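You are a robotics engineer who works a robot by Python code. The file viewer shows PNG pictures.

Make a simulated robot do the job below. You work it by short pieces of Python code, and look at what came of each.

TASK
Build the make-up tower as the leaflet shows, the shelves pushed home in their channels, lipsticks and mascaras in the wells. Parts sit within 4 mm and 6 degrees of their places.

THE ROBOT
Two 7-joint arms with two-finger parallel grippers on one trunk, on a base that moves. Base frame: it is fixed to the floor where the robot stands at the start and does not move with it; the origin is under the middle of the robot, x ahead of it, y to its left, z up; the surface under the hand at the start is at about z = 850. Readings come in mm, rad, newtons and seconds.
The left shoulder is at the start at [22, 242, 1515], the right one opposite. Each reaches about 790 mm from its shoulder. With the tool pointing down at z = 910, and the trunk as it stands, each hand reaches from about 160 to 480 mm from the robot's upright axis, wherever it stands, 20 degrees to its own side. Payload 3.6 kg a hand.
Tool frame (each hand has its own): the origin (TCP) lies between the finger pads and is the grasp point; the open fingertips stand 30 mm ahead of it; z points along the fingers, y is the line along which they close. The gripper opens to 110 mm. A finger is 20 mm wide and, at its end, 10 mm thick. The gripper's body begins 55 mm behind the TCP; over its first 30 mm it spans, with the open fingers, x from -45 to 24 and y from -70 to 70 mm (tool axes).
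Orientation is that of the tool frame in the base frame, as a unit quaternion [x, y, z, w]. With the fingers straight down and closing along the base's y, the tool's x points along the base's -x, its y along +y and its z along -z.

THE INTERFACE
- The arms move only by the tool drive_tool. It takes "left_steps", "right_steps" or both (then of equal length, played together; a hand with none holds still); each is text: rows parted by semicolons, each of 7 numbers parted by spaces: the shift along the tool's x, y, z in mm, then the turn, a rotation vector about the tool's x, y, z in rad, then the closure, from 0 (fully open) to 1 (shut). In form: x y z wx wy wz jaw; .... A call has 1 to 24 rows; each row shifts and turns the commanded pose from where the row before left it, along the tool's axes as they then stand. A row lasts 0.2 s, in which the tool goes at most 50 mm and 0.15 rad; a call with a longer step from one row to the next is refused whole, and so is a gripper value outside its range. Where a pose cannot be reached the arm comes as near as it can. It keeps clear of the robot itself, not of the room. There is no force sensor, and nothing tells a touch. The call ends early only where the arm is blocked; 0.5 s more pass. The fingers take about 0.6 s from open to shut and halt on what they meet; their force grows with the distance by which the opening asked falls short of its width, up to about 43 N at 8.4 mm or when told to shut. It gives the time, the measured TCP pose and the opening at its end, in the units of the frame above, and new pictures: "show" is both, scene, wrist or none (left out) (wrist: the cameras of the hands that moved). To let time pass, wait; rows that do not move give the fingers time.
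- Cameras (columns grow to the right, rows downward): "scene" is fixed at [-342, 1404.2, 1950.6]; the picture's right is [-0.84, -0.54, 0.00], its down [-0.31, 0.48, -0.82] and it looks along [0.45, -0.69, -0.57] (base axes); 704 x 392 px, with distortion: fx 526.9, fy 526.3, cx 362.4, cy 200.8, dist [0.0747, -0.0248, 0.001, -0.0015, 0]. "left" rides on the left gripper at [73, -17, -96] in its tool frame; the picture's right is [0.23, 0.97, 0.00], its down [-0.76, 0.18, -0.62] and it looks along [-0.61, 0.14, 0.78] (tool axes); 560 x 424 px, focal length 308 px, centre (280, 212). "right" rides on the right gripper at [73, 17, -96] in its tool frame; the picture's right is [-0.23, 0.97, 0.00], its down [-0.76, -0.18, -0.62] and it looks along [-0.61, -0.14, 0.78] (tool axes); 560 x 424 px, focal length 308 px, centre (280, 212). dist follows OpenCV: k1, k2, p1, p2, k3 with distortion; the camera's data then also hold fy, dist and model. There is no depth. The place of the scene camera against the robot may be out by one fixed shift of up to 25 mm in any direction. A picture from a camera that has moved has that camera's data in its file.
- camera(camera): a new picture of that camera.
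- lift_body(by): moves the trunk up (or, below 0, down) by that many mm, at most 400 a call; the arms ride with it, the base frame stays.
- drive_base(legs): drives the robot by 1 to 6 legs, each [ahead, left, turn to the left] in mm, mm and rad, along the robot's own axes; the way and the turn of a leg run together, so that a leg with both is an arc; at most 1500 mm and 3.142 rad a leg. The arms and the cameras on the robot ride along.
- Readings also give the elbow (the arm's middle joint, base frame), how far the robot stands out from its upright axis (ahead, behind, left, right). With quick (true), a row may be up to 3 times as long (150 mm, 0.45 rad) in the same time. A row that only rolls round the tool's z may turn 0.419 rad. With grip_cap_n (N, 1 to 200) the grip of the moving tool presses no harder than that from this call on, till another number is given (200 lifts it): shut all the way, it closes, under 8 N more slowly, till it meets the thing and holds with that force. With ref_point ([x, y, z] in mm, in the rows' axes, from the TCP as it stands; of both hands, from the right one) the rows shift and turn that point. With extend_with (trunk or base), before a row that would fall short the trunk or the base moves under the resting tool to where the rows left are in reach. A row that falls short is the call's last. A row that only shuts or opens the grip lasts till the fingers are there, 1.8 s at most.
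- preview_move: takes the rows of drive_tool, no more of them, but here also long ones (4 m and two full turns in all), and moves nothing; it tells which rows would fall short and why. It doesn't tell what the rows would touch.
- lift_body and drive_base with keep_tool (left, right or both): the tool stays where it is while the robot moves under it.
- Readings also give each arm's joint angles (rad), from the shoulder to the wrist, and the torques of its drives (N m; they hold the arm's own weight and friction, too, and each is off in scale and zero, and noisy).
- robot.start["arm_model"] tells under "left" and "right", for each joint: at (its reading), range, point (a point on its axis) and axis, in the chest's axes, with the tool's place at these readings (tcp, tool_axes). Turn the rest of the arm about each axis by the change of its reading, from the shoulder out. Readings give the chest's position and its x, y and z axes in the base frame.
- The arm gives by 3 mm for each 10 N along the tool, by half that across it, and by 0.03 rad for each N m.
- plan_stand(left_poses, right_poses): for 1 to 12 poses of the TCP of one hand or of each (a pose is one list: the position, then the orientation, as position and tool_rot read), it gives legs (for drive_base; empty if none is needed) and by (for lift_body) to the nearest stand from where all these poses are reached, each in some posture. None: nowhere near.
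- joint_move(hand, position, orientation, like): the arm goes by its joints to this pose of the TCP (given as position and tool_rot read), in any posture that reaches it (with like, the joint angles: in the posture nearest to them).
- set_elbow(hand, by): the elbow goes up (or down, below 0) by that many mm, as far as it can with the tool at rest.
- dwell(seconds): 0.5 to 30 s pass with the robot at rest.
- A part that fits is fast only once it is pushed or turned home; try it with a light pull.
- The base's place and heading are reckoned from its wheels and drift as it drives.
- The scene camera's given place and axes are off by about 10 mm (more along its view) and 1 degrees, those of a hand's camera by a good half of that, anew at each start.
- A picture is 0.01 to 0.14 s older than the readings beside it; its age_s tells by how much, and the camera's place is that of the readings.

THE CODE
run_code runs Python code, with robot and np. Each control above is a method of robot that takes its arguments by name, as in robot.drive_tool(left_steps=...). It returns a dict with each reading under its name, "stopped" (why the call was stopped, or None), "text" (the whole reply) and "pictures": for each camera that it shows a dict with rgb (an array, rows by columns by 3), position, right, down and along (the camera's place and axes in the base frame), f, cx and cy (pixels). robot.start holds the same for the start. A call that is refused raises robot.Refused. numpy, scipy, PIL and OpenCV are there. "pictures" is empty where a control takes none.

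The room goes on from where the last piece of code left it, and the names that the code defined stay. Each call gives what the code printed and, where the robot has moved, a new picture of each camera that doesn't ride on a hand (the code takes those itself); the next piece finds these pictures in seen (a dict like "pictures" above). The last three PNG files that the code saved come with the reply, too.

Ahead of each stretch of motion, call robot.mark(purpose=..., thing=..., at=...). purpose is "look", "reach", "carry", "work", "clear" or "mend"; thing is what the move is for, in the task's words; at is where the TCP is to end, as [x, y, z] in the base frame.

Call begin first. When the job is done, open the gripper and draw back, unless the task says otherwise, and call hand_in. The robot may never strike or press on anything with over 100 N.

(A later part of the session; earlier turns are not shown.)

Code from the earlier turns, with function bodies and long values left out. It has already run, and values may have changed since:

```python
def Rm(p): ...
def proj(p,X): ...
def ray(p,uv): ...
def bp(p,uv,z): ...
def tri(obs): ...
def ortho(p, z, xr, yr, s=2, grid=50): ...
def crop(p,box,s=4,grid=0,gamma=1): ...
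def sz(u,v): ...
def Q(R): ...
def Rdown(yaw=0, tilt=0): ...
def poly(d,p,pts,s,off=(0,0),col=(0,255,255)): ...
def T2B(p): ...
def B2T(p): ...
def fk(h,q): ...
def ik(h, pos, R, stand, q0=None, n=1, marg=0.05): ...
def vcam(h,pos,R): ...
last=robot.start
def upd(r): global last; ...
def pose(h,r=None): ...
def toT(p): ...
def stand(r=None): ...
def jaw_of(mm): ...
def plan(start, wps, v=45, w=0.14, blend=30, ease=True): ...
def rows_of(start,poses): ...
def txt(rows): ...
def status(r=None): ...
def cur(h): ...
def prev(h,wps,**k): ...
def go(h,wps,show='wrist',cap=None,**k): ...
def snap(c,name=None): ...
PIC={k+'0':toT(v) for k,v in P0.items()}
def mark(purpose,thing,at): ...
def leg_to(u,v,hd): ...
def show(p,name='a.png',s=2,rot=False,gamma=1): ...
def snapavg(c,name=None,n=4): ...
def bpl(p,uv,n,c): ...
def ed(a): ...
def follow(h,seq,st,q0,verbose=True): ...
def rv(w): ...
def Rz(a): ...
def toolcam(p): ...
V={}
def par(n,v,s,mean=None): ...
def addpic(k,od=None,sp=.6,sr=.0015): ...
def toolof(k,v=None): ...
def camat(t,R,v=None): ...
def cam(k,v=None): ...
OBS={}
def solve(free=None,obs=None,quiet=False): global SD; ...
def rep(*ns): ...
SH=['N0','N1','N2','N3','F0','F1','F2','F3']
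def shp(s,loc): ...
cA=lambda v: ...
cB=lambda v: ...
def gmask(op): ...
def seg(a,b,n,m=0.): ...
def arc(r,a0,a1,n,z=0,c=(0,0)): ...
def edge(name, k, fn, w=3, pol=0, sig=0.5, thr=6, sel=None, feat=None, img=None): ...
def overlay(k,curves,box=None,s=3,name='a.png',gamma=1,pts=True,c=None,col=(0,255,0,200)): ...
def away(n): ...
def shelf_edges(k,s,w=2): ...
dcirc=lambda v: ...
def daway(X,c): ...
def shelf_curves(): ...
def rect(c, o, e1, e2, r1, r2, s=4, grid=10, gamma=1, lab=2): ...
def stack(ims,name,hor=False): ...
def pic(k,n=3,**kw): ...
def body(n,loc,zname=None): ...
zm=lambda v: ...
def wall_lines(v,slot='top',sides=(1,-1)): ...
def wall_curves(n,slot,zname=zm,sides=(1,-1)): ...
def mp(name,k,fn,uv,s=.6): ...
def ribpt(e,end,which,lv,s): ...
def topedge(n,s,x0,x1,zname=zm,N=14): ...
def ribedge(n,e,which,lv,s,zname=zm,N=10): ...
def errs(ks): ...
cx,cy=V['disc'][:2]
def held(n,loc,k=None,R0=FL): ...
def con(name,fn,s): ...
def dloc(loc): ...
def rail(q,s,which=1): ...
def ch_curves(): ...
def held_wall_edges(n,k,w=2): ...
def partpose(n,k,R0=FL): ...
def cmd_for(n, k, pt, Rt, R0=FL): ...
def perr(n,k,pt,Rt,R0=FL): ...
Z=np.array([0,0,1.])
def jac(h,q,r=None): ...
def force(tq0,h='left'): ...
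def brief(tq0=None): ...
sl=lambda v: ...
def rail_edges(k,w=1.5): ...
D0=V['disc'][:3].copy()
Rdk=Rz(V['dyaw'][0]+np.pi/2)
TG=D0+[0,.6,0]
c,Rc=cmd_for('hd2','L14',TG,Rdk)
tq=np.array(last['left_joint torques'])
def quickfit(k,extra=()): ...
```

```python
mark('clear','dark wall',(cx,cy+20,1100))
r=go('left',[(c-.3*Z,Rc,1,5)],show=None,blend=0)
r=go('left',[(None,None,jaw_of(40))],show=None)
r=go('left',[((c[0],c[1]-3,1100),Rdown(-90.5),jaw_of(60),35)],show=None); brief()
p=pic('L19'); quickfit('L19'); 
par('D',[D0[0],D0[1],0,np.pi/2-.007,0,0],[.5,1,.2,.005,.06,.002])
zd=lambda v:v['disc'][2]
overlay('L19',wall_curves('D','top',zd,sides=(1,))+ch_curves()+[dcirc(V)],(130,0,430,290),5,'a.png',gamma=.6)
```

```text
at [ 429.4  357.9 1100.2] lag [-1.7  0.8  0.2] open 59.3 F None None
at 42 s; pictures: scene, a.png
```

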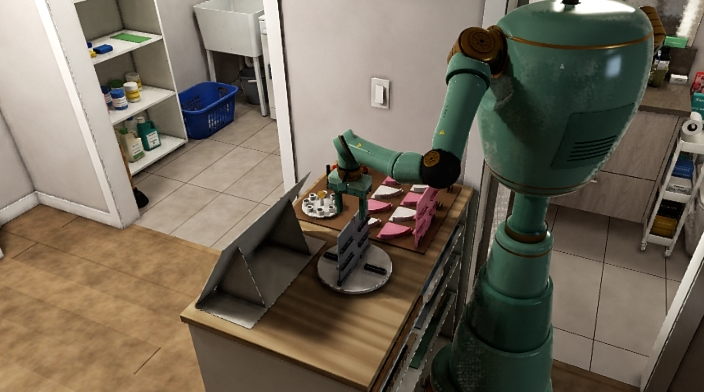

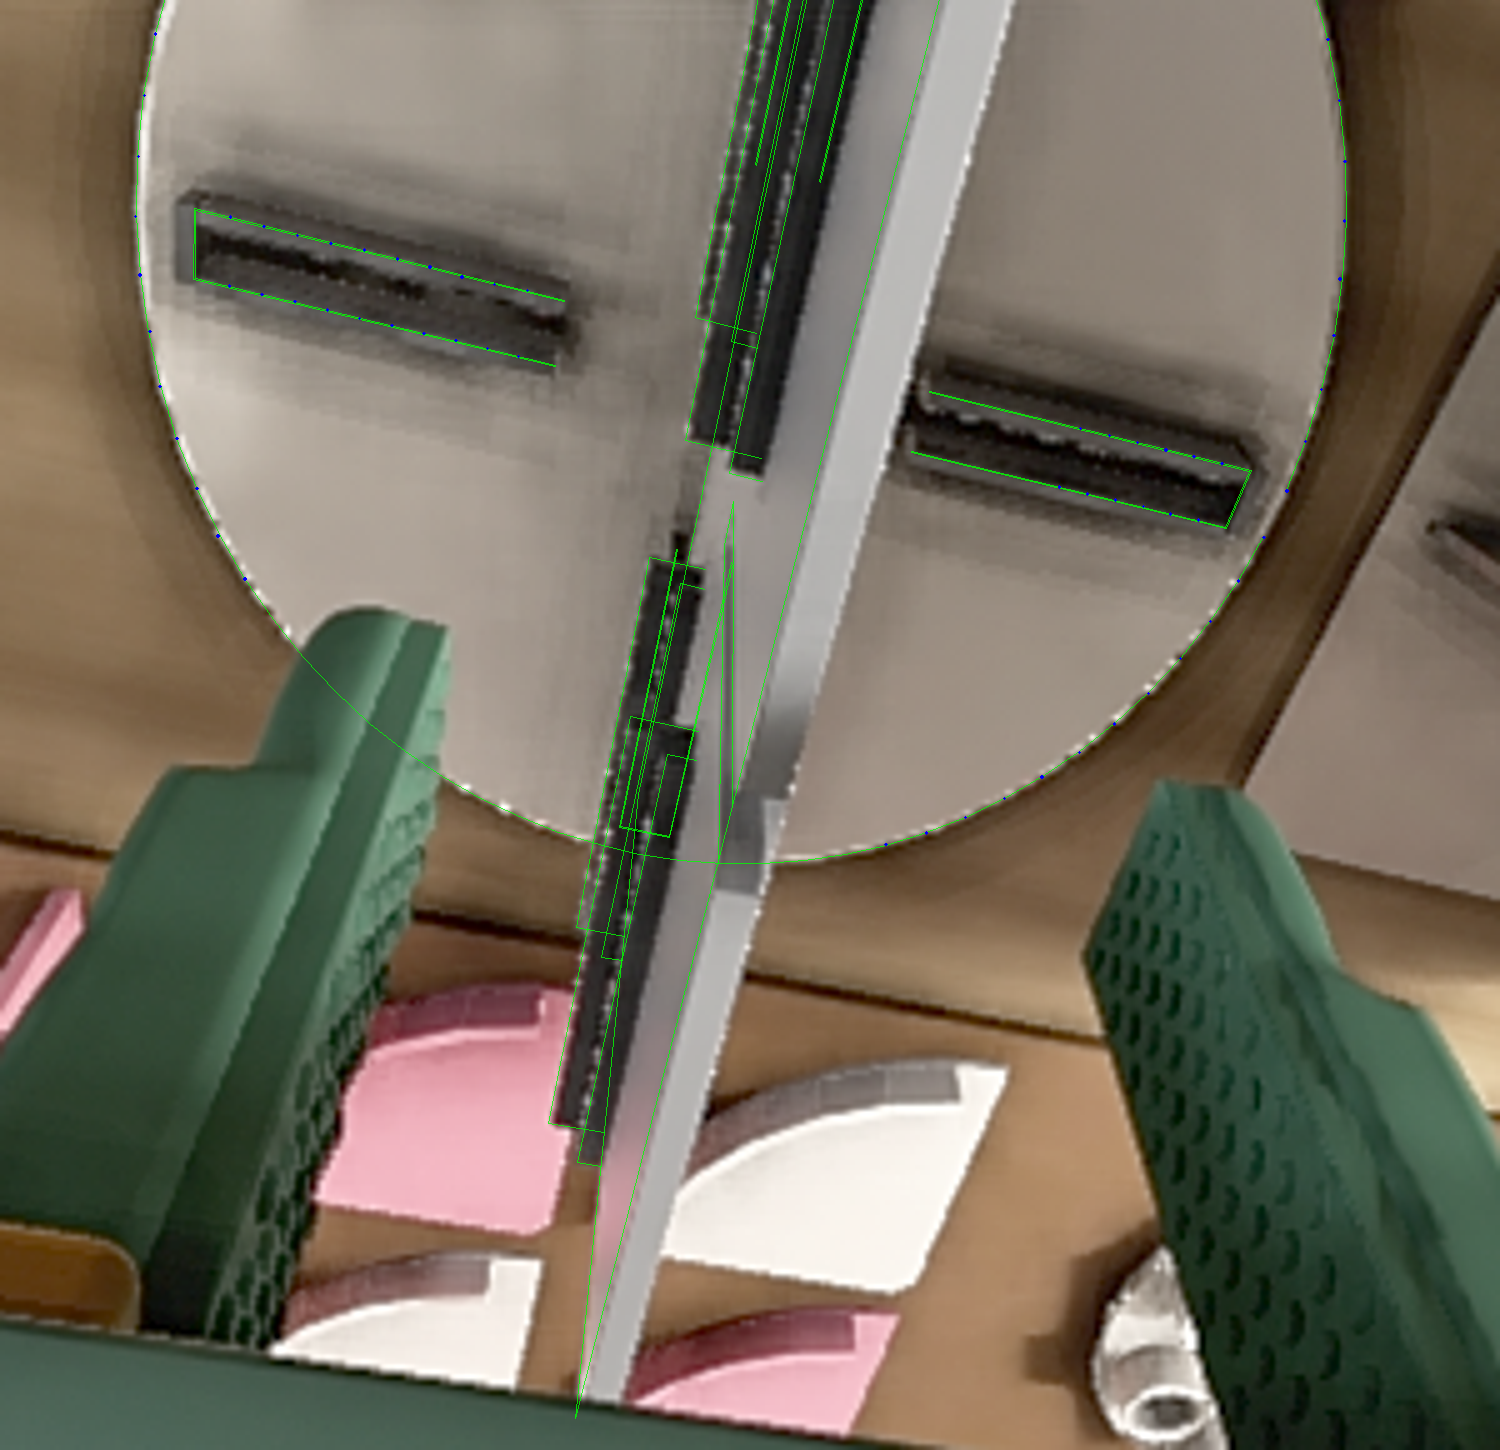

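```python
def c5(X,Y,o=(130,0),s=5): return (o[0]+X/s-.5,o[1]+Y/s-.5)
for i,(a,uv) in enumerate([((1,0,1,1,1),c5(732,470)),((1,0,0,1,1),c5(687,439)),((-1,1,0,1,1),c5(551,1124)),((-1,0,0,0,1),c5(650,558))]): mp('Dr%d'%i,'L19',body('D',ribpt(*a),zd),uv,.6)
for it in range(2):
    for s in(1,-1):
        edge('Dt%d'%s,'L19',topedge('D',s,15,70,zd),2,thr=3); edge('Du%d'%s,'L19',topedge('D',s,-85,-12,zd),2,thr=3)
    edge('Dl','L19',ribedge('D',1,0,0,1,zd),1.5)
    solve()
rep('D','disc','wd','rib','pink')
print(bpl(cam('L19'),c5(735,893),(0,0,1),V['disc'][2]+V['wd'][1])-V['disc'][:3])
mark('reach','pink wall',(288.7,77.8,1025))
wp=[((288.7,77.8,1095),Rdown(-90.5),jaw_of(60))]
r=go('left',wp,show=None); brief()
p=pic('L20')
overlay('L20',wall_curves('pink','bot',zm,sides=(1,))+shelf_curves(),(180,0,480,290),5,'a.png',gamma=.8)
```

```text
iters 4 n 1766 rms 0.47 med 0.2
iters 4 n 1766 rms 0.45 med 0.2
D [430.269, 340.928, 0.011, 1.565, 0.003, 0.0] +- [0.328, 0.498, 0.198, 0.002, 0.002, 0.002]
disc [430.342, 340.719, 867.385, 114.832] +- [0.245, 0.285, 0.626, 0.2]
wd [198.157, 180.702, 4.907] +- [1.193, 0.841, 0.05]
rib [59.663, 9.898, 68.056, 4.203, 60.142, 19.614, 98.405] +- [1.033, 0.189, 1.139, 0.302, 0.717, 0.185, 0.636]
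pink [288.49, 77.834, -0.002, 1.559, 0.004, 0.0] +- [0.937, 0.906, 0.199, 0.005, 0.005, 0.002]
[ 1.09676127e-03 -6.55770779e+00  1.80702342e+02]
at [ 286.9   78.3 1097.3] lag [-1.8  0.5  2.3] open 59.3 F None None
at 44 s; pictures: scene, a.png
```

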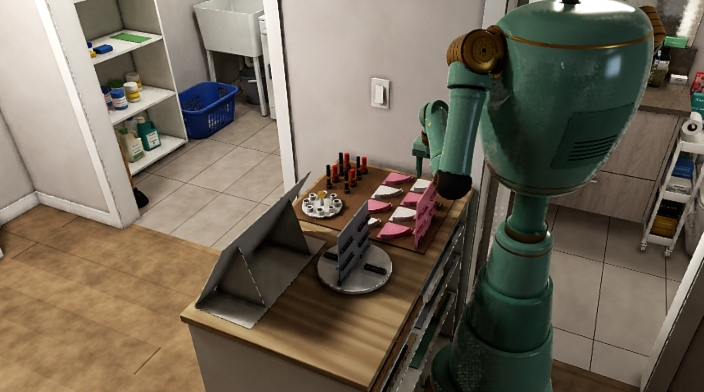

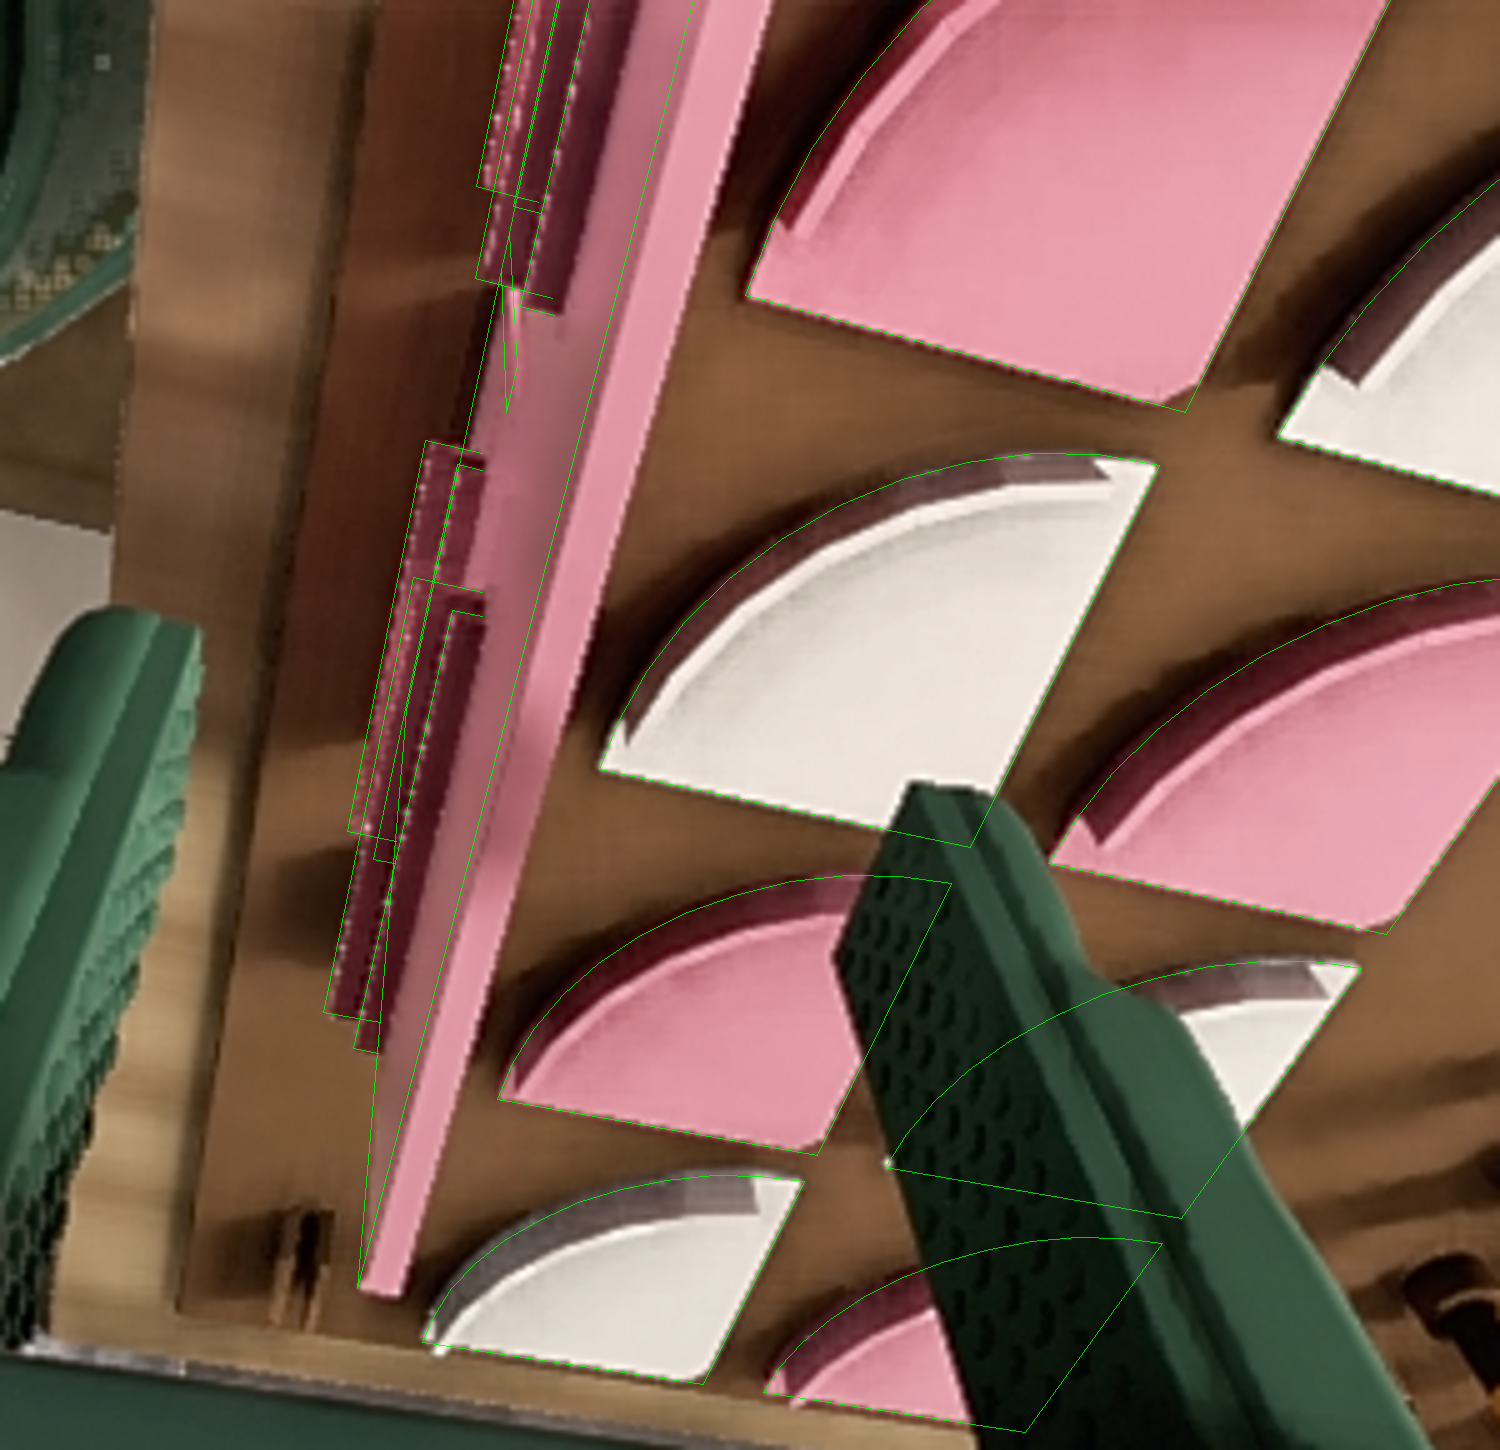

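```python
o=(180,0)
for i,(a,uv) in enumerate([((1,0,1,1,1),c5(530,308,o)),((1,0,0,1,1),c5(483,281,o)),((-1,1,0,1,1),c5(327,1018,o)),((-1,0,0,0,1),c5(428,443,o))]): mp('Pr%d'%i,'L20',body('pink',ribpt(*a),zm),uv,.8)
mp('Pe','L20',body('pink',lambda v:[[-v['wd'][0]/2,v['wd'][2]/2,v['wd'][1]],[-v['wd'][0]/2,-v['wd'][2]/2,v['wd'][1]]],zm),[c5(362,1290,o),c5(401,1299,o)])
for it in range(2):
    for s in(1,-1): edge('Pt%d'%s,'L20',topedge('pink',s,-90,55,zm,24),3,thr=3)
    for s in SH: shelf_edges('L20',s,1.5)
    solve()
rep('pink','wd','rib','zm','zs'); errs(['L20'])
g=body('pink',lambda v:[0,0,171],zm)(V)[0]; e=toolof('L20')[0]-PIC['L20']['cmd'][0]; print(g,e)
mark('reach','pink wall',g)
r=go('left',[(g-e,Rdown(-90.6),jaw_of(40))],show=None,v=35)
r=go('left',[(None,None,1.)],show=None); brief()
p=pic('L21')
cx,cy=V['disc'][:2]
for yw in (-180.4,-.4):
    wp=[(g-e+[0,0,60],None,1,25),((360,170,1200),Rdown(-90.6+(yw+90.6)*.25),1),((cx,cy,1250),Rdown(yw),1),((cx,cy,1230),None,1,15)]
    prev('left',wp)
follow('left',[('a',g,-90,0),('b',(360,170,1200),-112,0),('c',(cx,cy,1250),-180,0),('d',(cx,cy,1040),-180,0)],stand(),last['left_joint angles'])
follow('left',[('a',g,-90,0),('b',(360,170,1200),-68,0),('c',(cx,cy,1250),0,0),('d',(cx,cy,1040),0,0)],stand(),last['left_joint angles'])
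```

```text
iters 4 n 1928 rms 0.44 med 0.19
iters 4 n 1929 rms 0.44 med 0.19
pink [288.947, 78.316, 0.055, 1.559, 0.007, -0.0] +- [0.602, 0.526, 0.195, 0.001, 0.003, 0.002]
wd [197.2, 180.973, 4.913] +- [0.874, 0.756, 0.042]
rib [60.13, 9.863, 68.257, 4.089, 60.089, 19.57, 98.318] +- [0.941, 0.17, 1.066, 0.265, 0.705, 0.171, 0.498]
zm [854.518] +- [0.835]
zs [859.073] +- [0.616]
L20 [ 289.   78. 1095.] [-1.12  0.55  1.98] [-3.8 -1.1  1. ]
[ 290.17735107   78.29602783 1025.56808664] [-1.11973728  0.54884911  1.97788342]
at [ 289.9   80.4 1024.7] lag [-1.4  2.6  1.1] open 4.5 F None None
17 rows: left hand would fall short: row 6, 7, 8, 9, 10, 11, 12, 13, 14, 15 (row 6: joint 4 at its end (1 is at the shoulder); short by 33.0 mm and 0.07 rad; another posture of the arm reaches the last pose; with extend_with the robot looks for a place from which the rows are in reach)
17 rows: left hand would fall short: row 6, 7 (row 6: joint 4 at its end (1 is at the shoulder); short by 34.0 mm and 0.087 rad; another posture of the arm reaches the last pose; with extend_with the robot looks for a place from which the rows are in reach)
b        18.6 [-0.5   0.57  0.43  2.46  2.08 -2.81  0.36] elb [ 230.  389. 1278.]
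c        0.0 [-0.75  0.53  1.17  2.25  2.3  -2.81 -1.41] elb [ 186.  439. 1320.]
d        0.0 [-0.41  0.14  0.96  1.82  1.11 -2.05 -2.49] elb [ 142.  318. 1228.]
b        18.6 [-0.5   0.57  0.43  2.46  2.08 -2.81  1.13] elb [ 230.  389. 1278.]
c        0.0 [-0.81  0.55  1.17  2.25  2.2  -2.66  1.62] elb [ 184.  449. 1333.]
d        0.0 [-0.49  0.2   0.89  1.82  1.15 -1.98  0.71] elb [ 141.  344. 1241.]
at 46 s; pictures: scene
```

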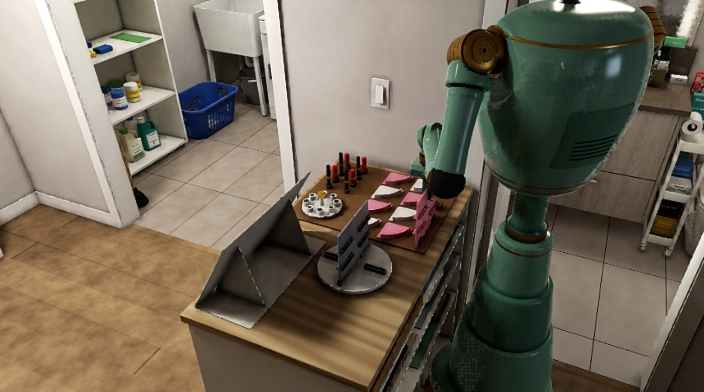

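```python
for yw in (-180.4,-.4):
    wp=[(g-e+[0,0,50],None,1,25),((450,90,1150),None,1),((480,200,1248),Rdown(-90.6+(yw+90.6)*.35),1),((cx,cy,1248),Rdown(yw),1),((cx,cy,1232),None,1,15)]
    prev('left',wp,blend=30)
```

```text
19 rows: every row is in reach
19 rows: every row is in reach
at 46 s; pictures: scene
```

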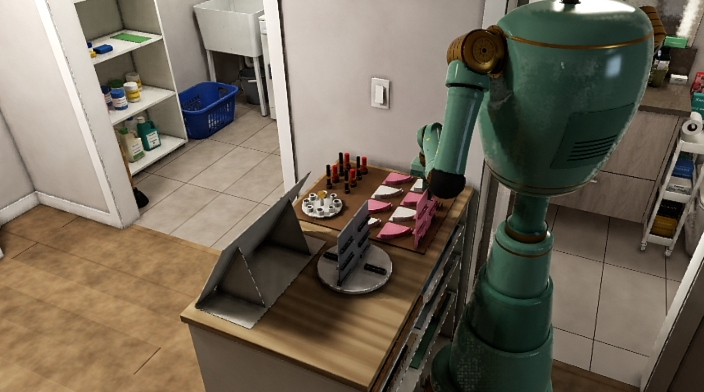

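```python
yw=-180.4
wp=[(g-e+[0,0,50],None,1,25),((450,90,1150),None,1),((480,200,1248),Rdown(-90.6+(yw+90.6)*.35),1),((cx,cy,1248),Rdown(yw),1),((cx,cy,1232),None,1,15)]
rr_=prev('left',wp+[((cx,cy,1030),None,1)],blend=30)
if 'every row' in rr_['text']:
    mark('carry','pink wall',(cx,cy,1038))
    r=go('left',wp,show=None,blend=30); status(); tq=np.array(last['left_joint torques'])
    p=pic('L22',5)
    t,R=toolof('L21'); a=V['pink']; print(R.T@(np.r_[a[:2],V['zm'][0]]-t))
    par('hp',np.r_[(R.T@(np.r_[a[:2],V['zm'][0]]-t))*[1,0,1],0,0,0],[1,1.5,1,.01,.005,.01])
    overlay('L22',[held('hp',lambda v,l=l:l,'L22')(V) for l in wall_lines(V,'bot',(1,))]+wall_curves('D','top',zd,sides=(-1,))+ch_curves()+[dcirc(V)],(110,0,450,240),5,'a.png',gamma=.7)
```

```text
24 rows: every row is in reach
left [ 428.   341.9 1233.6] z [-0.004 -0.006 -1.   ] y [-0.004 -1.     0.006] open 4.5 q [-0.83  0.51  1.14  2.25  2.06 -2.52 -1.66] elbow [ 175.  447. 1334.]
right [  23.5 -234.5 1180.2] z [ 0.  0. -1.] y [0.732 0.682 0.   ] open 110.0 q [ 0.71  0.77 -1.3   2.41  1.67 -2.18  2.26] elbow [-217. -393. 1335.]
stand [ -23.2   43.7  -46.9 1515.3] stopped None t 50.4
[ -1.19279154  -0.80723822 170.20560898]
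at 50 s; pictures: scene, a.png
```

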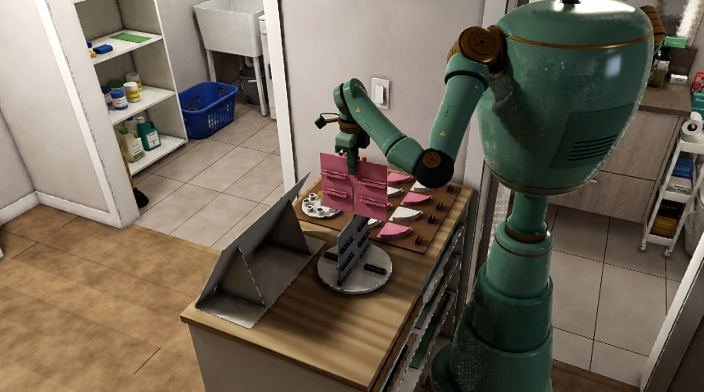

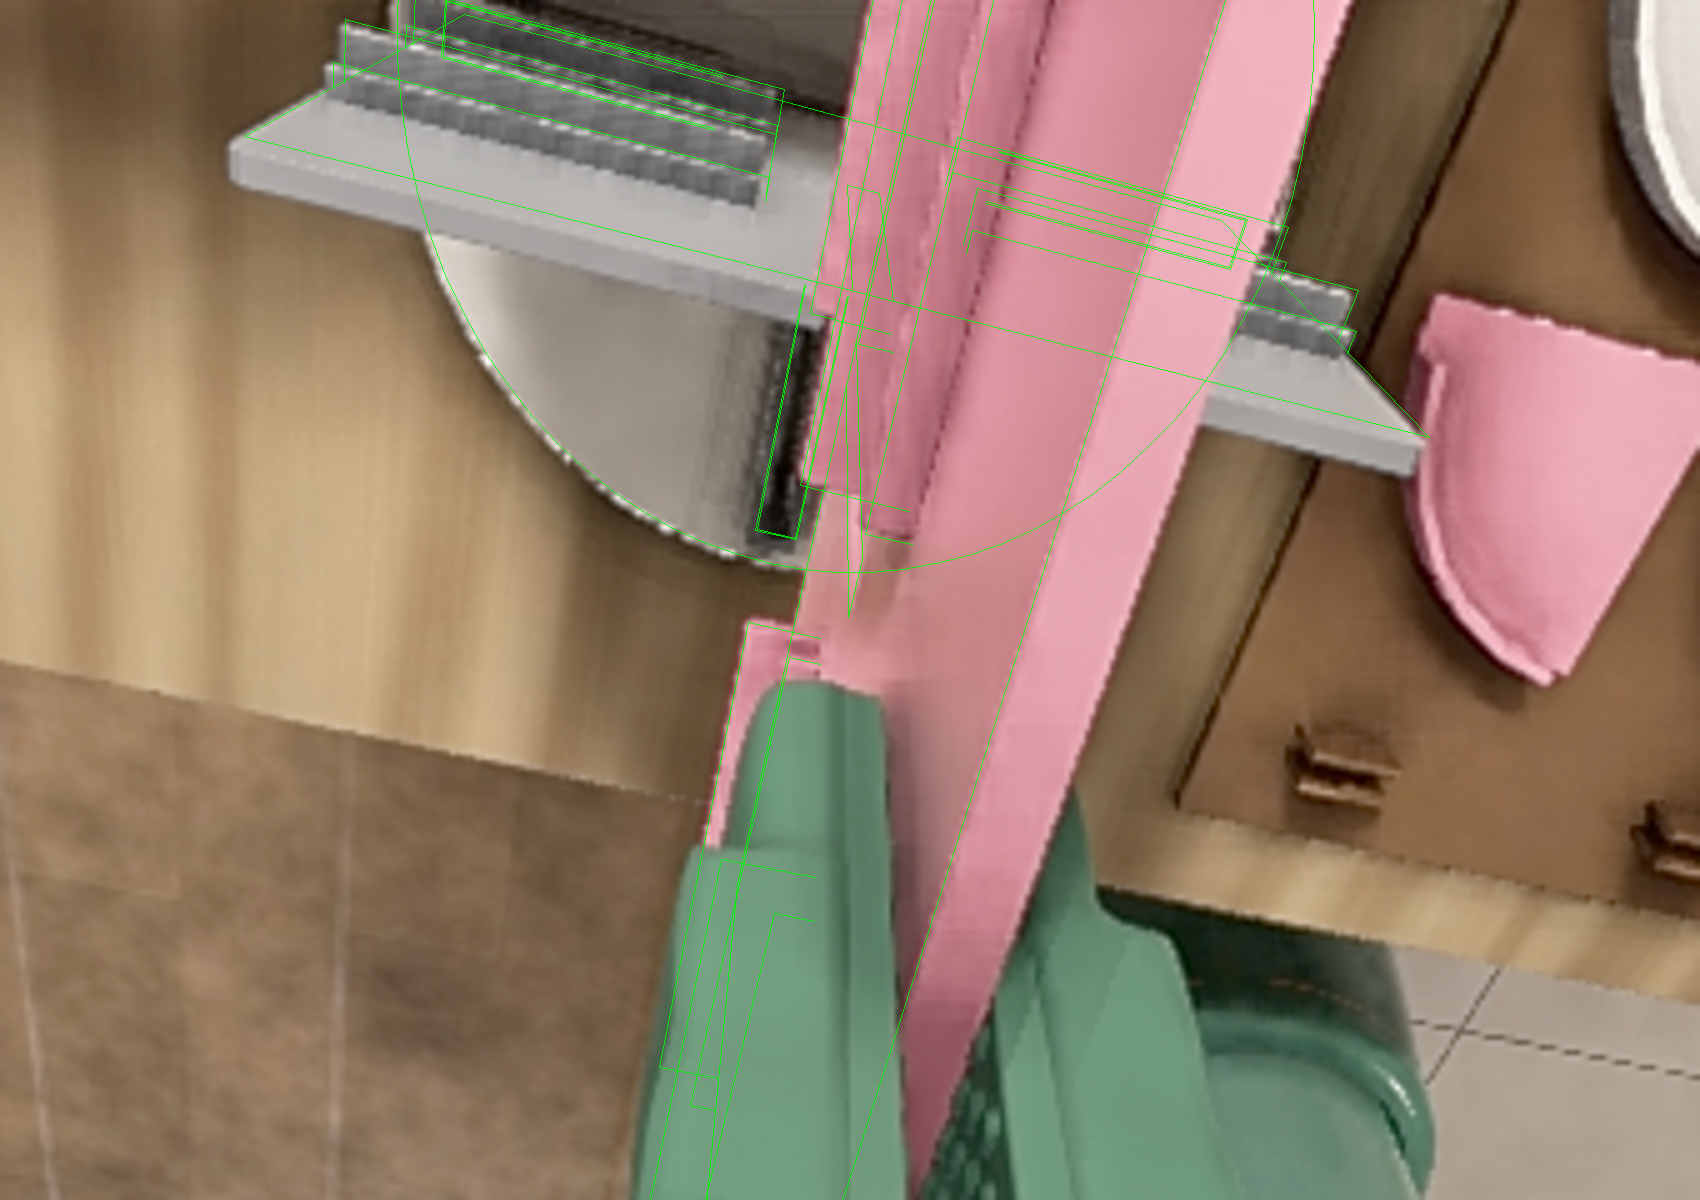

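```python
o=(110,0); k='L22'
W_=lambda v:v['wd'][0]/2; H_=lambda v:v['wd'][1]; T_=lambda v:v['wd'][2]/2
mp('De',k,body('D',lambda v:[[W_(v),-T_(v),H_(v)],[W_(v),T_(v),H_(v)],[-W_(v),-T_(v),H_(v)],[-W_(v),T_(v),H_(v)]],zd),[c5(229,147,o),c5(230,180,o),c5(1424,440,o),c5(1411,476,o)])
for i,(a,uv) in enumerate([((1,1,0,1,-1),c5(339,25,o)),((-1,1,0,1,-1),c5(1356,293,o))]): mp('Dr%d'%i,k,body('D',ribpt(*a),zd),uv,.8)
for i,(a,uv) in enumerate([((1,0,0,1,1),c5(803,483,o)),((1,0,0,0,1),c5(812,311,o)),((-1,0,0,0,1),c5(748,620,o)),((1,0,1,1,1),c5(864,530,o))]): mp('hp%d'%i,k,held('hp',ribpt(*a),k),uv,.7)
con('hpc',lambda v:held('hp',lambda v:[0,0,160])(v)[0,1],.3)
def held_pink(k,w=2):
    for s in (1,-1): edge('hpt%d'%s,k,held('hp',lambda v,s=s:seg([16,s*T_(v),H_(v)],[54,s*T_(v),H_(v)],14),k),w,thr=3)
    edge('hpl0',k,held('hp',lambda v:seg(ribpt(1,0,0,0,1)(v)+np.array([2,0,0]),ribpt(1,0,0,0,1)(v)+np.array([30,0,0]),10),k),w)
    edge('hpl1',k,held('hp',lambda v:seg(ribpt(-1,0,0,0,1)(v)-np.array([2,0,0]),ribpt(-1,0,0,0,1)(v)-np.array([30,0,0]),8),k),w)
def dark_top(k,w=2,n='D'):
    edge('Dt',k,topedge(n,1,25,92,zd),w); edge('Du',k,topedge(n,1,-95,-72,zd,6),w)
solve(quiet=True)
for it in range(2):
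    held_pink(k); dark_top(k); edge('disc',k,dcirc,2,sel=lambda X,c:(X[:,0]<V['disc'][0]-42)&(X[:,1]>V['disc'][1]+15),sig=.4); shelf_edges(k,'N0',2); solve()
rep('ext','D','hp','disc','wd','rib','n_L22'); errs([k])
Dtop=body('D',lambda v:[0,0,H_(v)],zd)(V)[0]; Rpk=Rz(V['dyaw'][0]); print(Dtop)
perr('hp',k,Dtop,Rpk)
overlay('L22',[held('hp',lambda v,l=l:l,'L22')(V) for l in wall_lines(V,'bot',(1,))]+wall_curves('D','top',zd,sides=(-1,))+ch_curves()+[dcirc(V)],(140,0,420,150),6,'a.png',gamma=.7)
```

```text
iters 4 n 2017 rms 0.46 med 0.2
iters 4 n 2017 rms 0.46 med 0.2
ext [-9.1371, -2.1185, 9.0023, -0.0083, -0.0069, 0.0005] +- [0.296, 0.2, 0.433, 0.001, 0.001, 0.001]
D [430.287, 341.634, 0.057, 1.565, 0.001, 0.001] +- [0.301, 0.377, 0.196, 0.001, 0.002, 0.002]
hp [-0.653, -0.249, 170.255, 0.001, -0.001, -0.002] +- [0.489, 0.275, 0.727, 0.002, 0.004, 0.004]
disc [430.303, 340.877, 867.916, 114.758] +- [0.229, 0.263, 0.561, 0.179]
wd [197.902, 181.694, 4.916] +- [0.636, 0.645, 0.039]
rib [60.658, 9.892, 68.886, 4.156, 60.202, 19.559, 98.287] +- [0.82, 0.156, 0.927, 0.219, 0.658, 0.153, 0.417]
n_L22 [0.7226, -0.5241, -0.6887, -0.0004, -0.0007, -0.0002] +- [0.406, 0.419, 0.429, 0.001, 0.001, 0.001]
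L22 [ 430.  341. 1232.] [-1.43  0.52  1.26] [-5.9  3.6  2.6]
[ 430.49716777  341.75485307 1049.6661406 ]
part off [-2.86 -1.31 13.34] rot mrad [-4.4  4.3  4.3]
at 50 s; pictures: a.png
```

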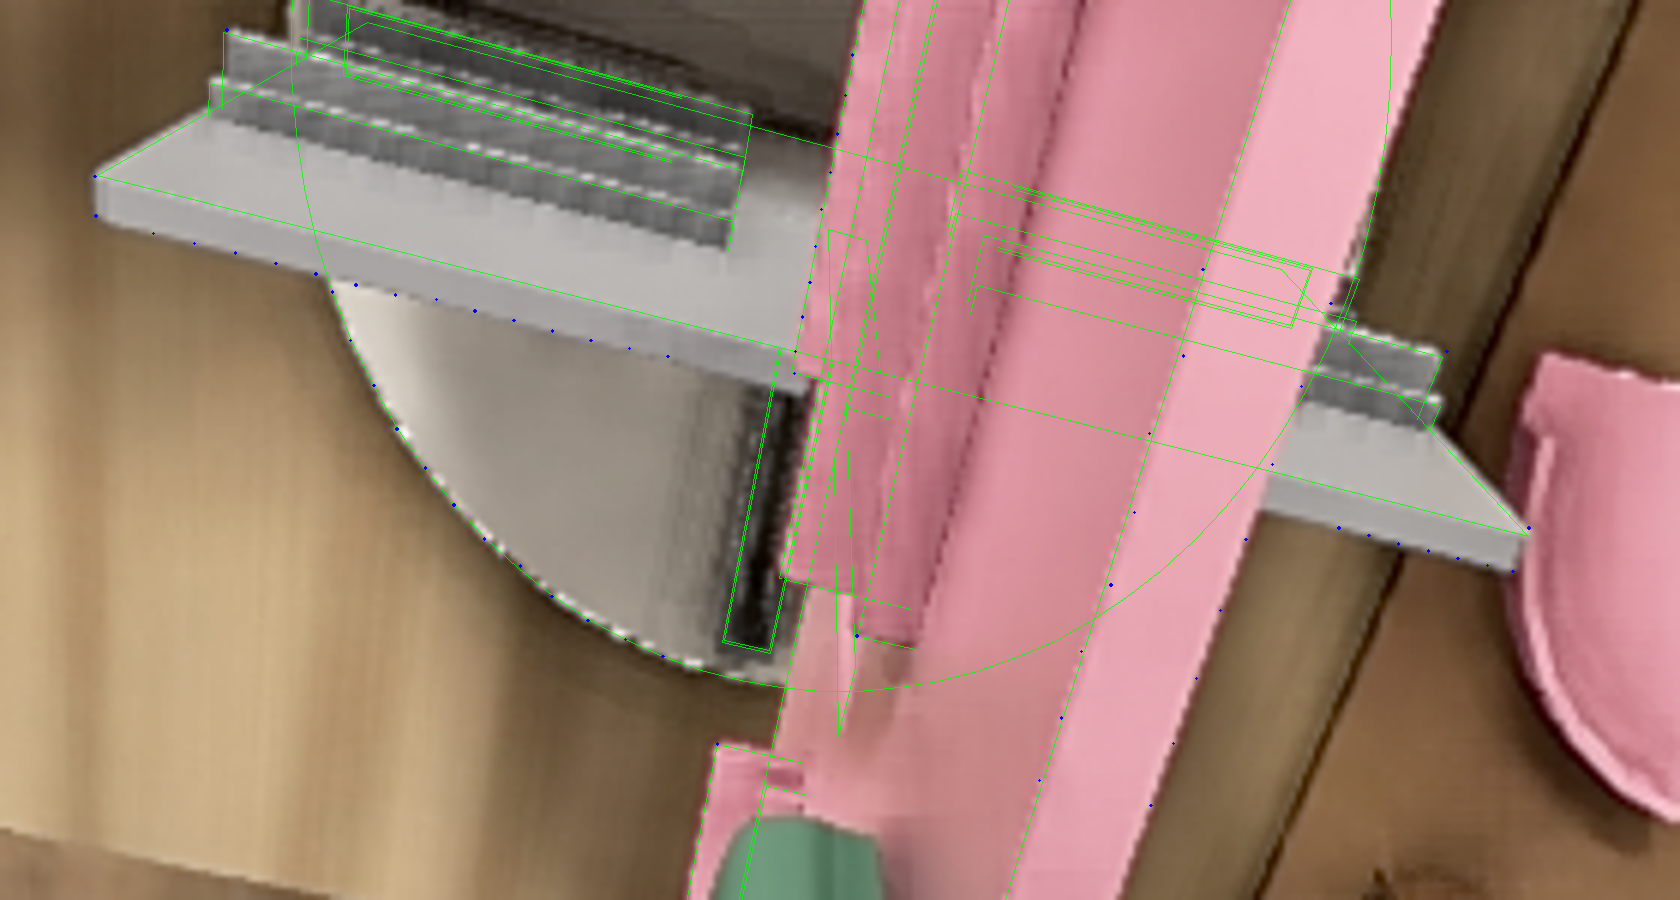

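```python
D0=V['disc'][:3].copy(); TG=np.array([D0[0]+.1,341.4,D0[2]])
c,Rc=cmd_for('hp','L22',TG,Rpk)
mark('carry','pink wall',c)
r=go('left',[(c+186*Z,Rc,1,8),(c+170*Z,Rc,1,8),(c+100*Z,Rc,1,22)],show=None,blend=0); brief()
def fitp(k):
    for w in (3,1.5):
        edge('disc',k,dcirc,w,sel=lambda X,c:(X[:,0]<V['disc'][0]-42)&(X[:,1]>V['disc'][1]+15),sig=.4); dark_top(k,w)
        solve(['n_'+k],[o for o in OBS if o.endswith('@'+k)],quiet=True)
def ovp(k,name='a.png'): overlay(k,[held('hp',lambda v,l=l:l,k)(V) for l in wall_lines(V,'bot',(1,))]+wall_curves('D','top',zd,sides=(-1,))+ch_curves()+[dcirc(V)],(0,0,560,300),3,name,gamma=.7)
p=pic('L23'); fitp('L23'); perr('hp','L23',TG,Rpk); errs(['L23']); rep('n_L23'); ovp('L23')
```

```text
at [ 431.9  342.3 1136.7] lag [-0.4  1.4 -0.2] open 4.5 F None None
part off [ 1.53  0.6  98.18] rot mrad [ 0.4 -3.3 -3.6]
L23 [ 432.  341. 1137.] [-0.45  1.07 -0.57] [-5.6  0.4 -1. ]
n_L23 [0.2408, -0.3365, -0.1133, -0.0, 0.0001, 0.0016] +- [0.233, 0.449, 0.559, 0.001, 0.001, 0.001]
at 53 s; pictures: scene, a.png
```

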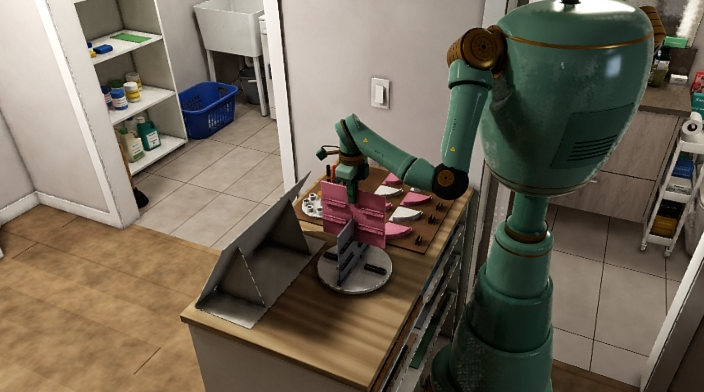

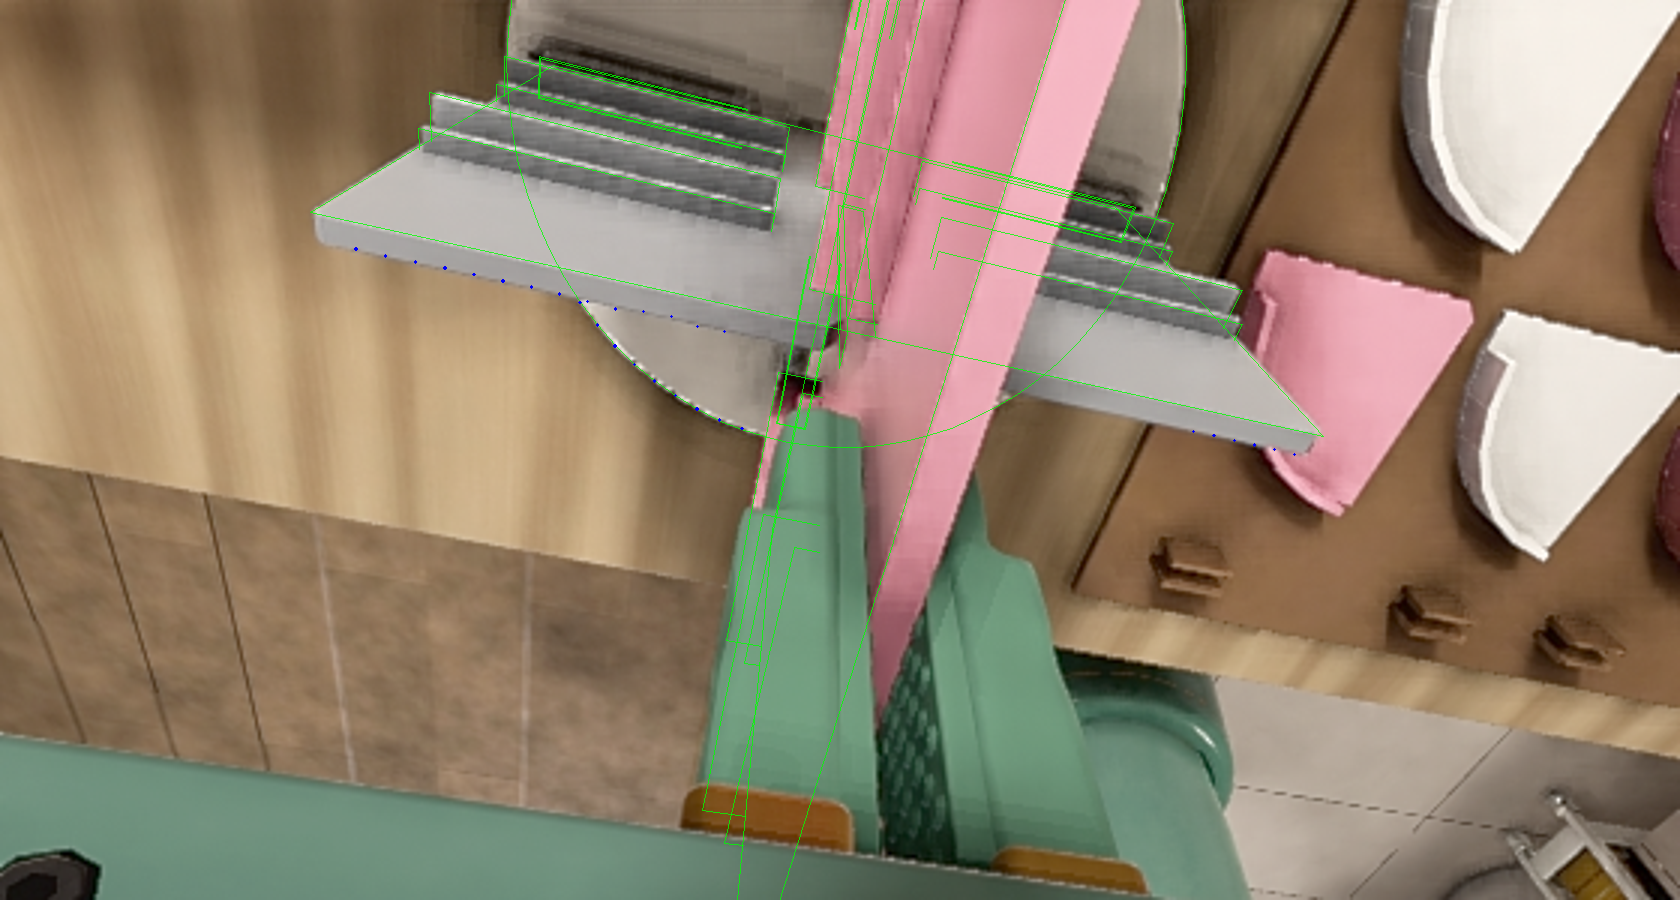

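```python
def dark_top(k,w=2,n='D'):
    edge('Dt',k,topedge(n,1,25,92,zd),w); edge('Du',k,topedge(n,1,-95,-72,zd,6),w)
    for e in (1,-1): edge('Dv%d'%e,k,body(n,lambda v,e=e:seg([e*W_(v),-T_(v),H_(v)-4],[e*W_(v),-T_(v),H_(v)-40],8),zd),w)
fitp('L23'); perr('hp','L23',TG,Rpk); tq=np.array(PIC['L23']['tq'])
c,Rc=cmd_for('hp','L23',TG,Rpk)
mark('carry','pink wall',c)
r=go('left',[(c+94*Z,Rc,1,6),(c+80*Z,Rc,1,7)],show=None,blend=0); brief(tq)
if abs(force(tq)[2])<6:
    r=go('left',[(c+18*Z,Rc,1,14)],show=None,blend=0); brief(tq)
p=pic('L24'); fitp('L24'); perr('hp','L24',TG,Rpk); errs(['L24']); rep('n_L24'); ovp('L24')
```

```text
part off [ 1.24  0.77 97.51] rot mrad [ 0.3 -3.2 -3.7]
at [ 430.4  341.3 1120.5] lag [-1.3  1.1  1.1] open 4.5 F [-1.6 -1.1  0.4] None
STOPPED stopped in row 6 (left hand): the arm was blocked; the commanded pose is now the measured one time_s: 56.0
left_position: [378.4, 404.2, 1080.8]
left_tool_rot: [0.998, 0.07, -0.001, -0.002]
left_opening: 4.8
left_joint angles: [-0.522, 0.23, 0.937, 1.93, 1.311, -2.164, -2.302]
left_joint torques: [-1.91, 7.04, 3.09, 4.15, -0.21, 0.37, -0.04]
left_elbow: [90.8, 372.7, 1248.1]
right_position: [58.0, -229.0, 1179.9]
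right_tool_rot: [0.329, 0.944, 0.0, 0.001]
right_opening: 110.0
right_joint angles: [0.714, 0.771, -1.297, 2.41, 1.669, -2.185, 2.257]
right_joint torques: [9.46, 3.1, 3.42, 2.15, -0.05, 0.05, 0.14]
right_elbow: [-150.4, -420.5, 1333.9]
left joints allow a turn about the tool's z of: [0.698, -6.283]
trunk travel left (down, up): [-629.0, 134.0]
robot x, y, heading: [-29.3, 39.7, -0.671]
stands out: [292.0, 299.0, 629.0, 508.0]
chest position: [-26.3, 36.9, 1516.2]
chest axes: [[0.7841, -0.6206, -0.0047], [0.6206, 0.7841, 0.0004], [0.0034, -0.0033, 1.0]]
stopped in row 6 (left hand): the arm was blocked; the commanded pose is now the measured one
at [ 434.6  343.1 1080.8] lag [0. 0. 0.] open 4.8 F [ 0.7 -0.8 -6.5] stopped in row 6 (left hand): the arm was blocked; the commanded pose is now the measured one
part off [ 3.18  1.15 43.36] rot mrad [ 3.  -3.3 -2.4]
Traceback (most recent call last):
  File "code47", line 11, in <module>
    p=pic('L24'); fitp('L24'); perr('hp','L24',TG,Rpk); errs(['L24']); rep('n_L24'); ovp('L24')
                                                        ~~~~^^^^^^^^^
  File "code27", line 6, in errs
    t,R=toolof(k); c=PIC[k]['cmd']; print(k,c[0].round(),(t-c[0]).round(2),(1e3*Rot.from_matrix(R@c[1].T).as_rotvec()).round(1))
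                                            ~^^^
TypeError: 'NoneType' object is not subscriptable
at 56 s; pictures: scene
```

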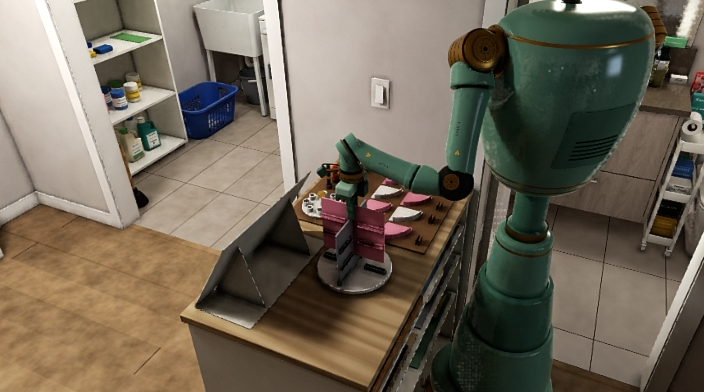

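```python
PIC['L24']['cmd']=pose('left'); ovp('L24'); show(PIC['L24'],'b.png',3,gamma=.7)
p=snapavg('scene','S3',8); crop(p,(300,150,410,300),8,gamma=.6).save('c.png')
```

```text
at 56 s; pictures: a.png, b.png, c.png
```

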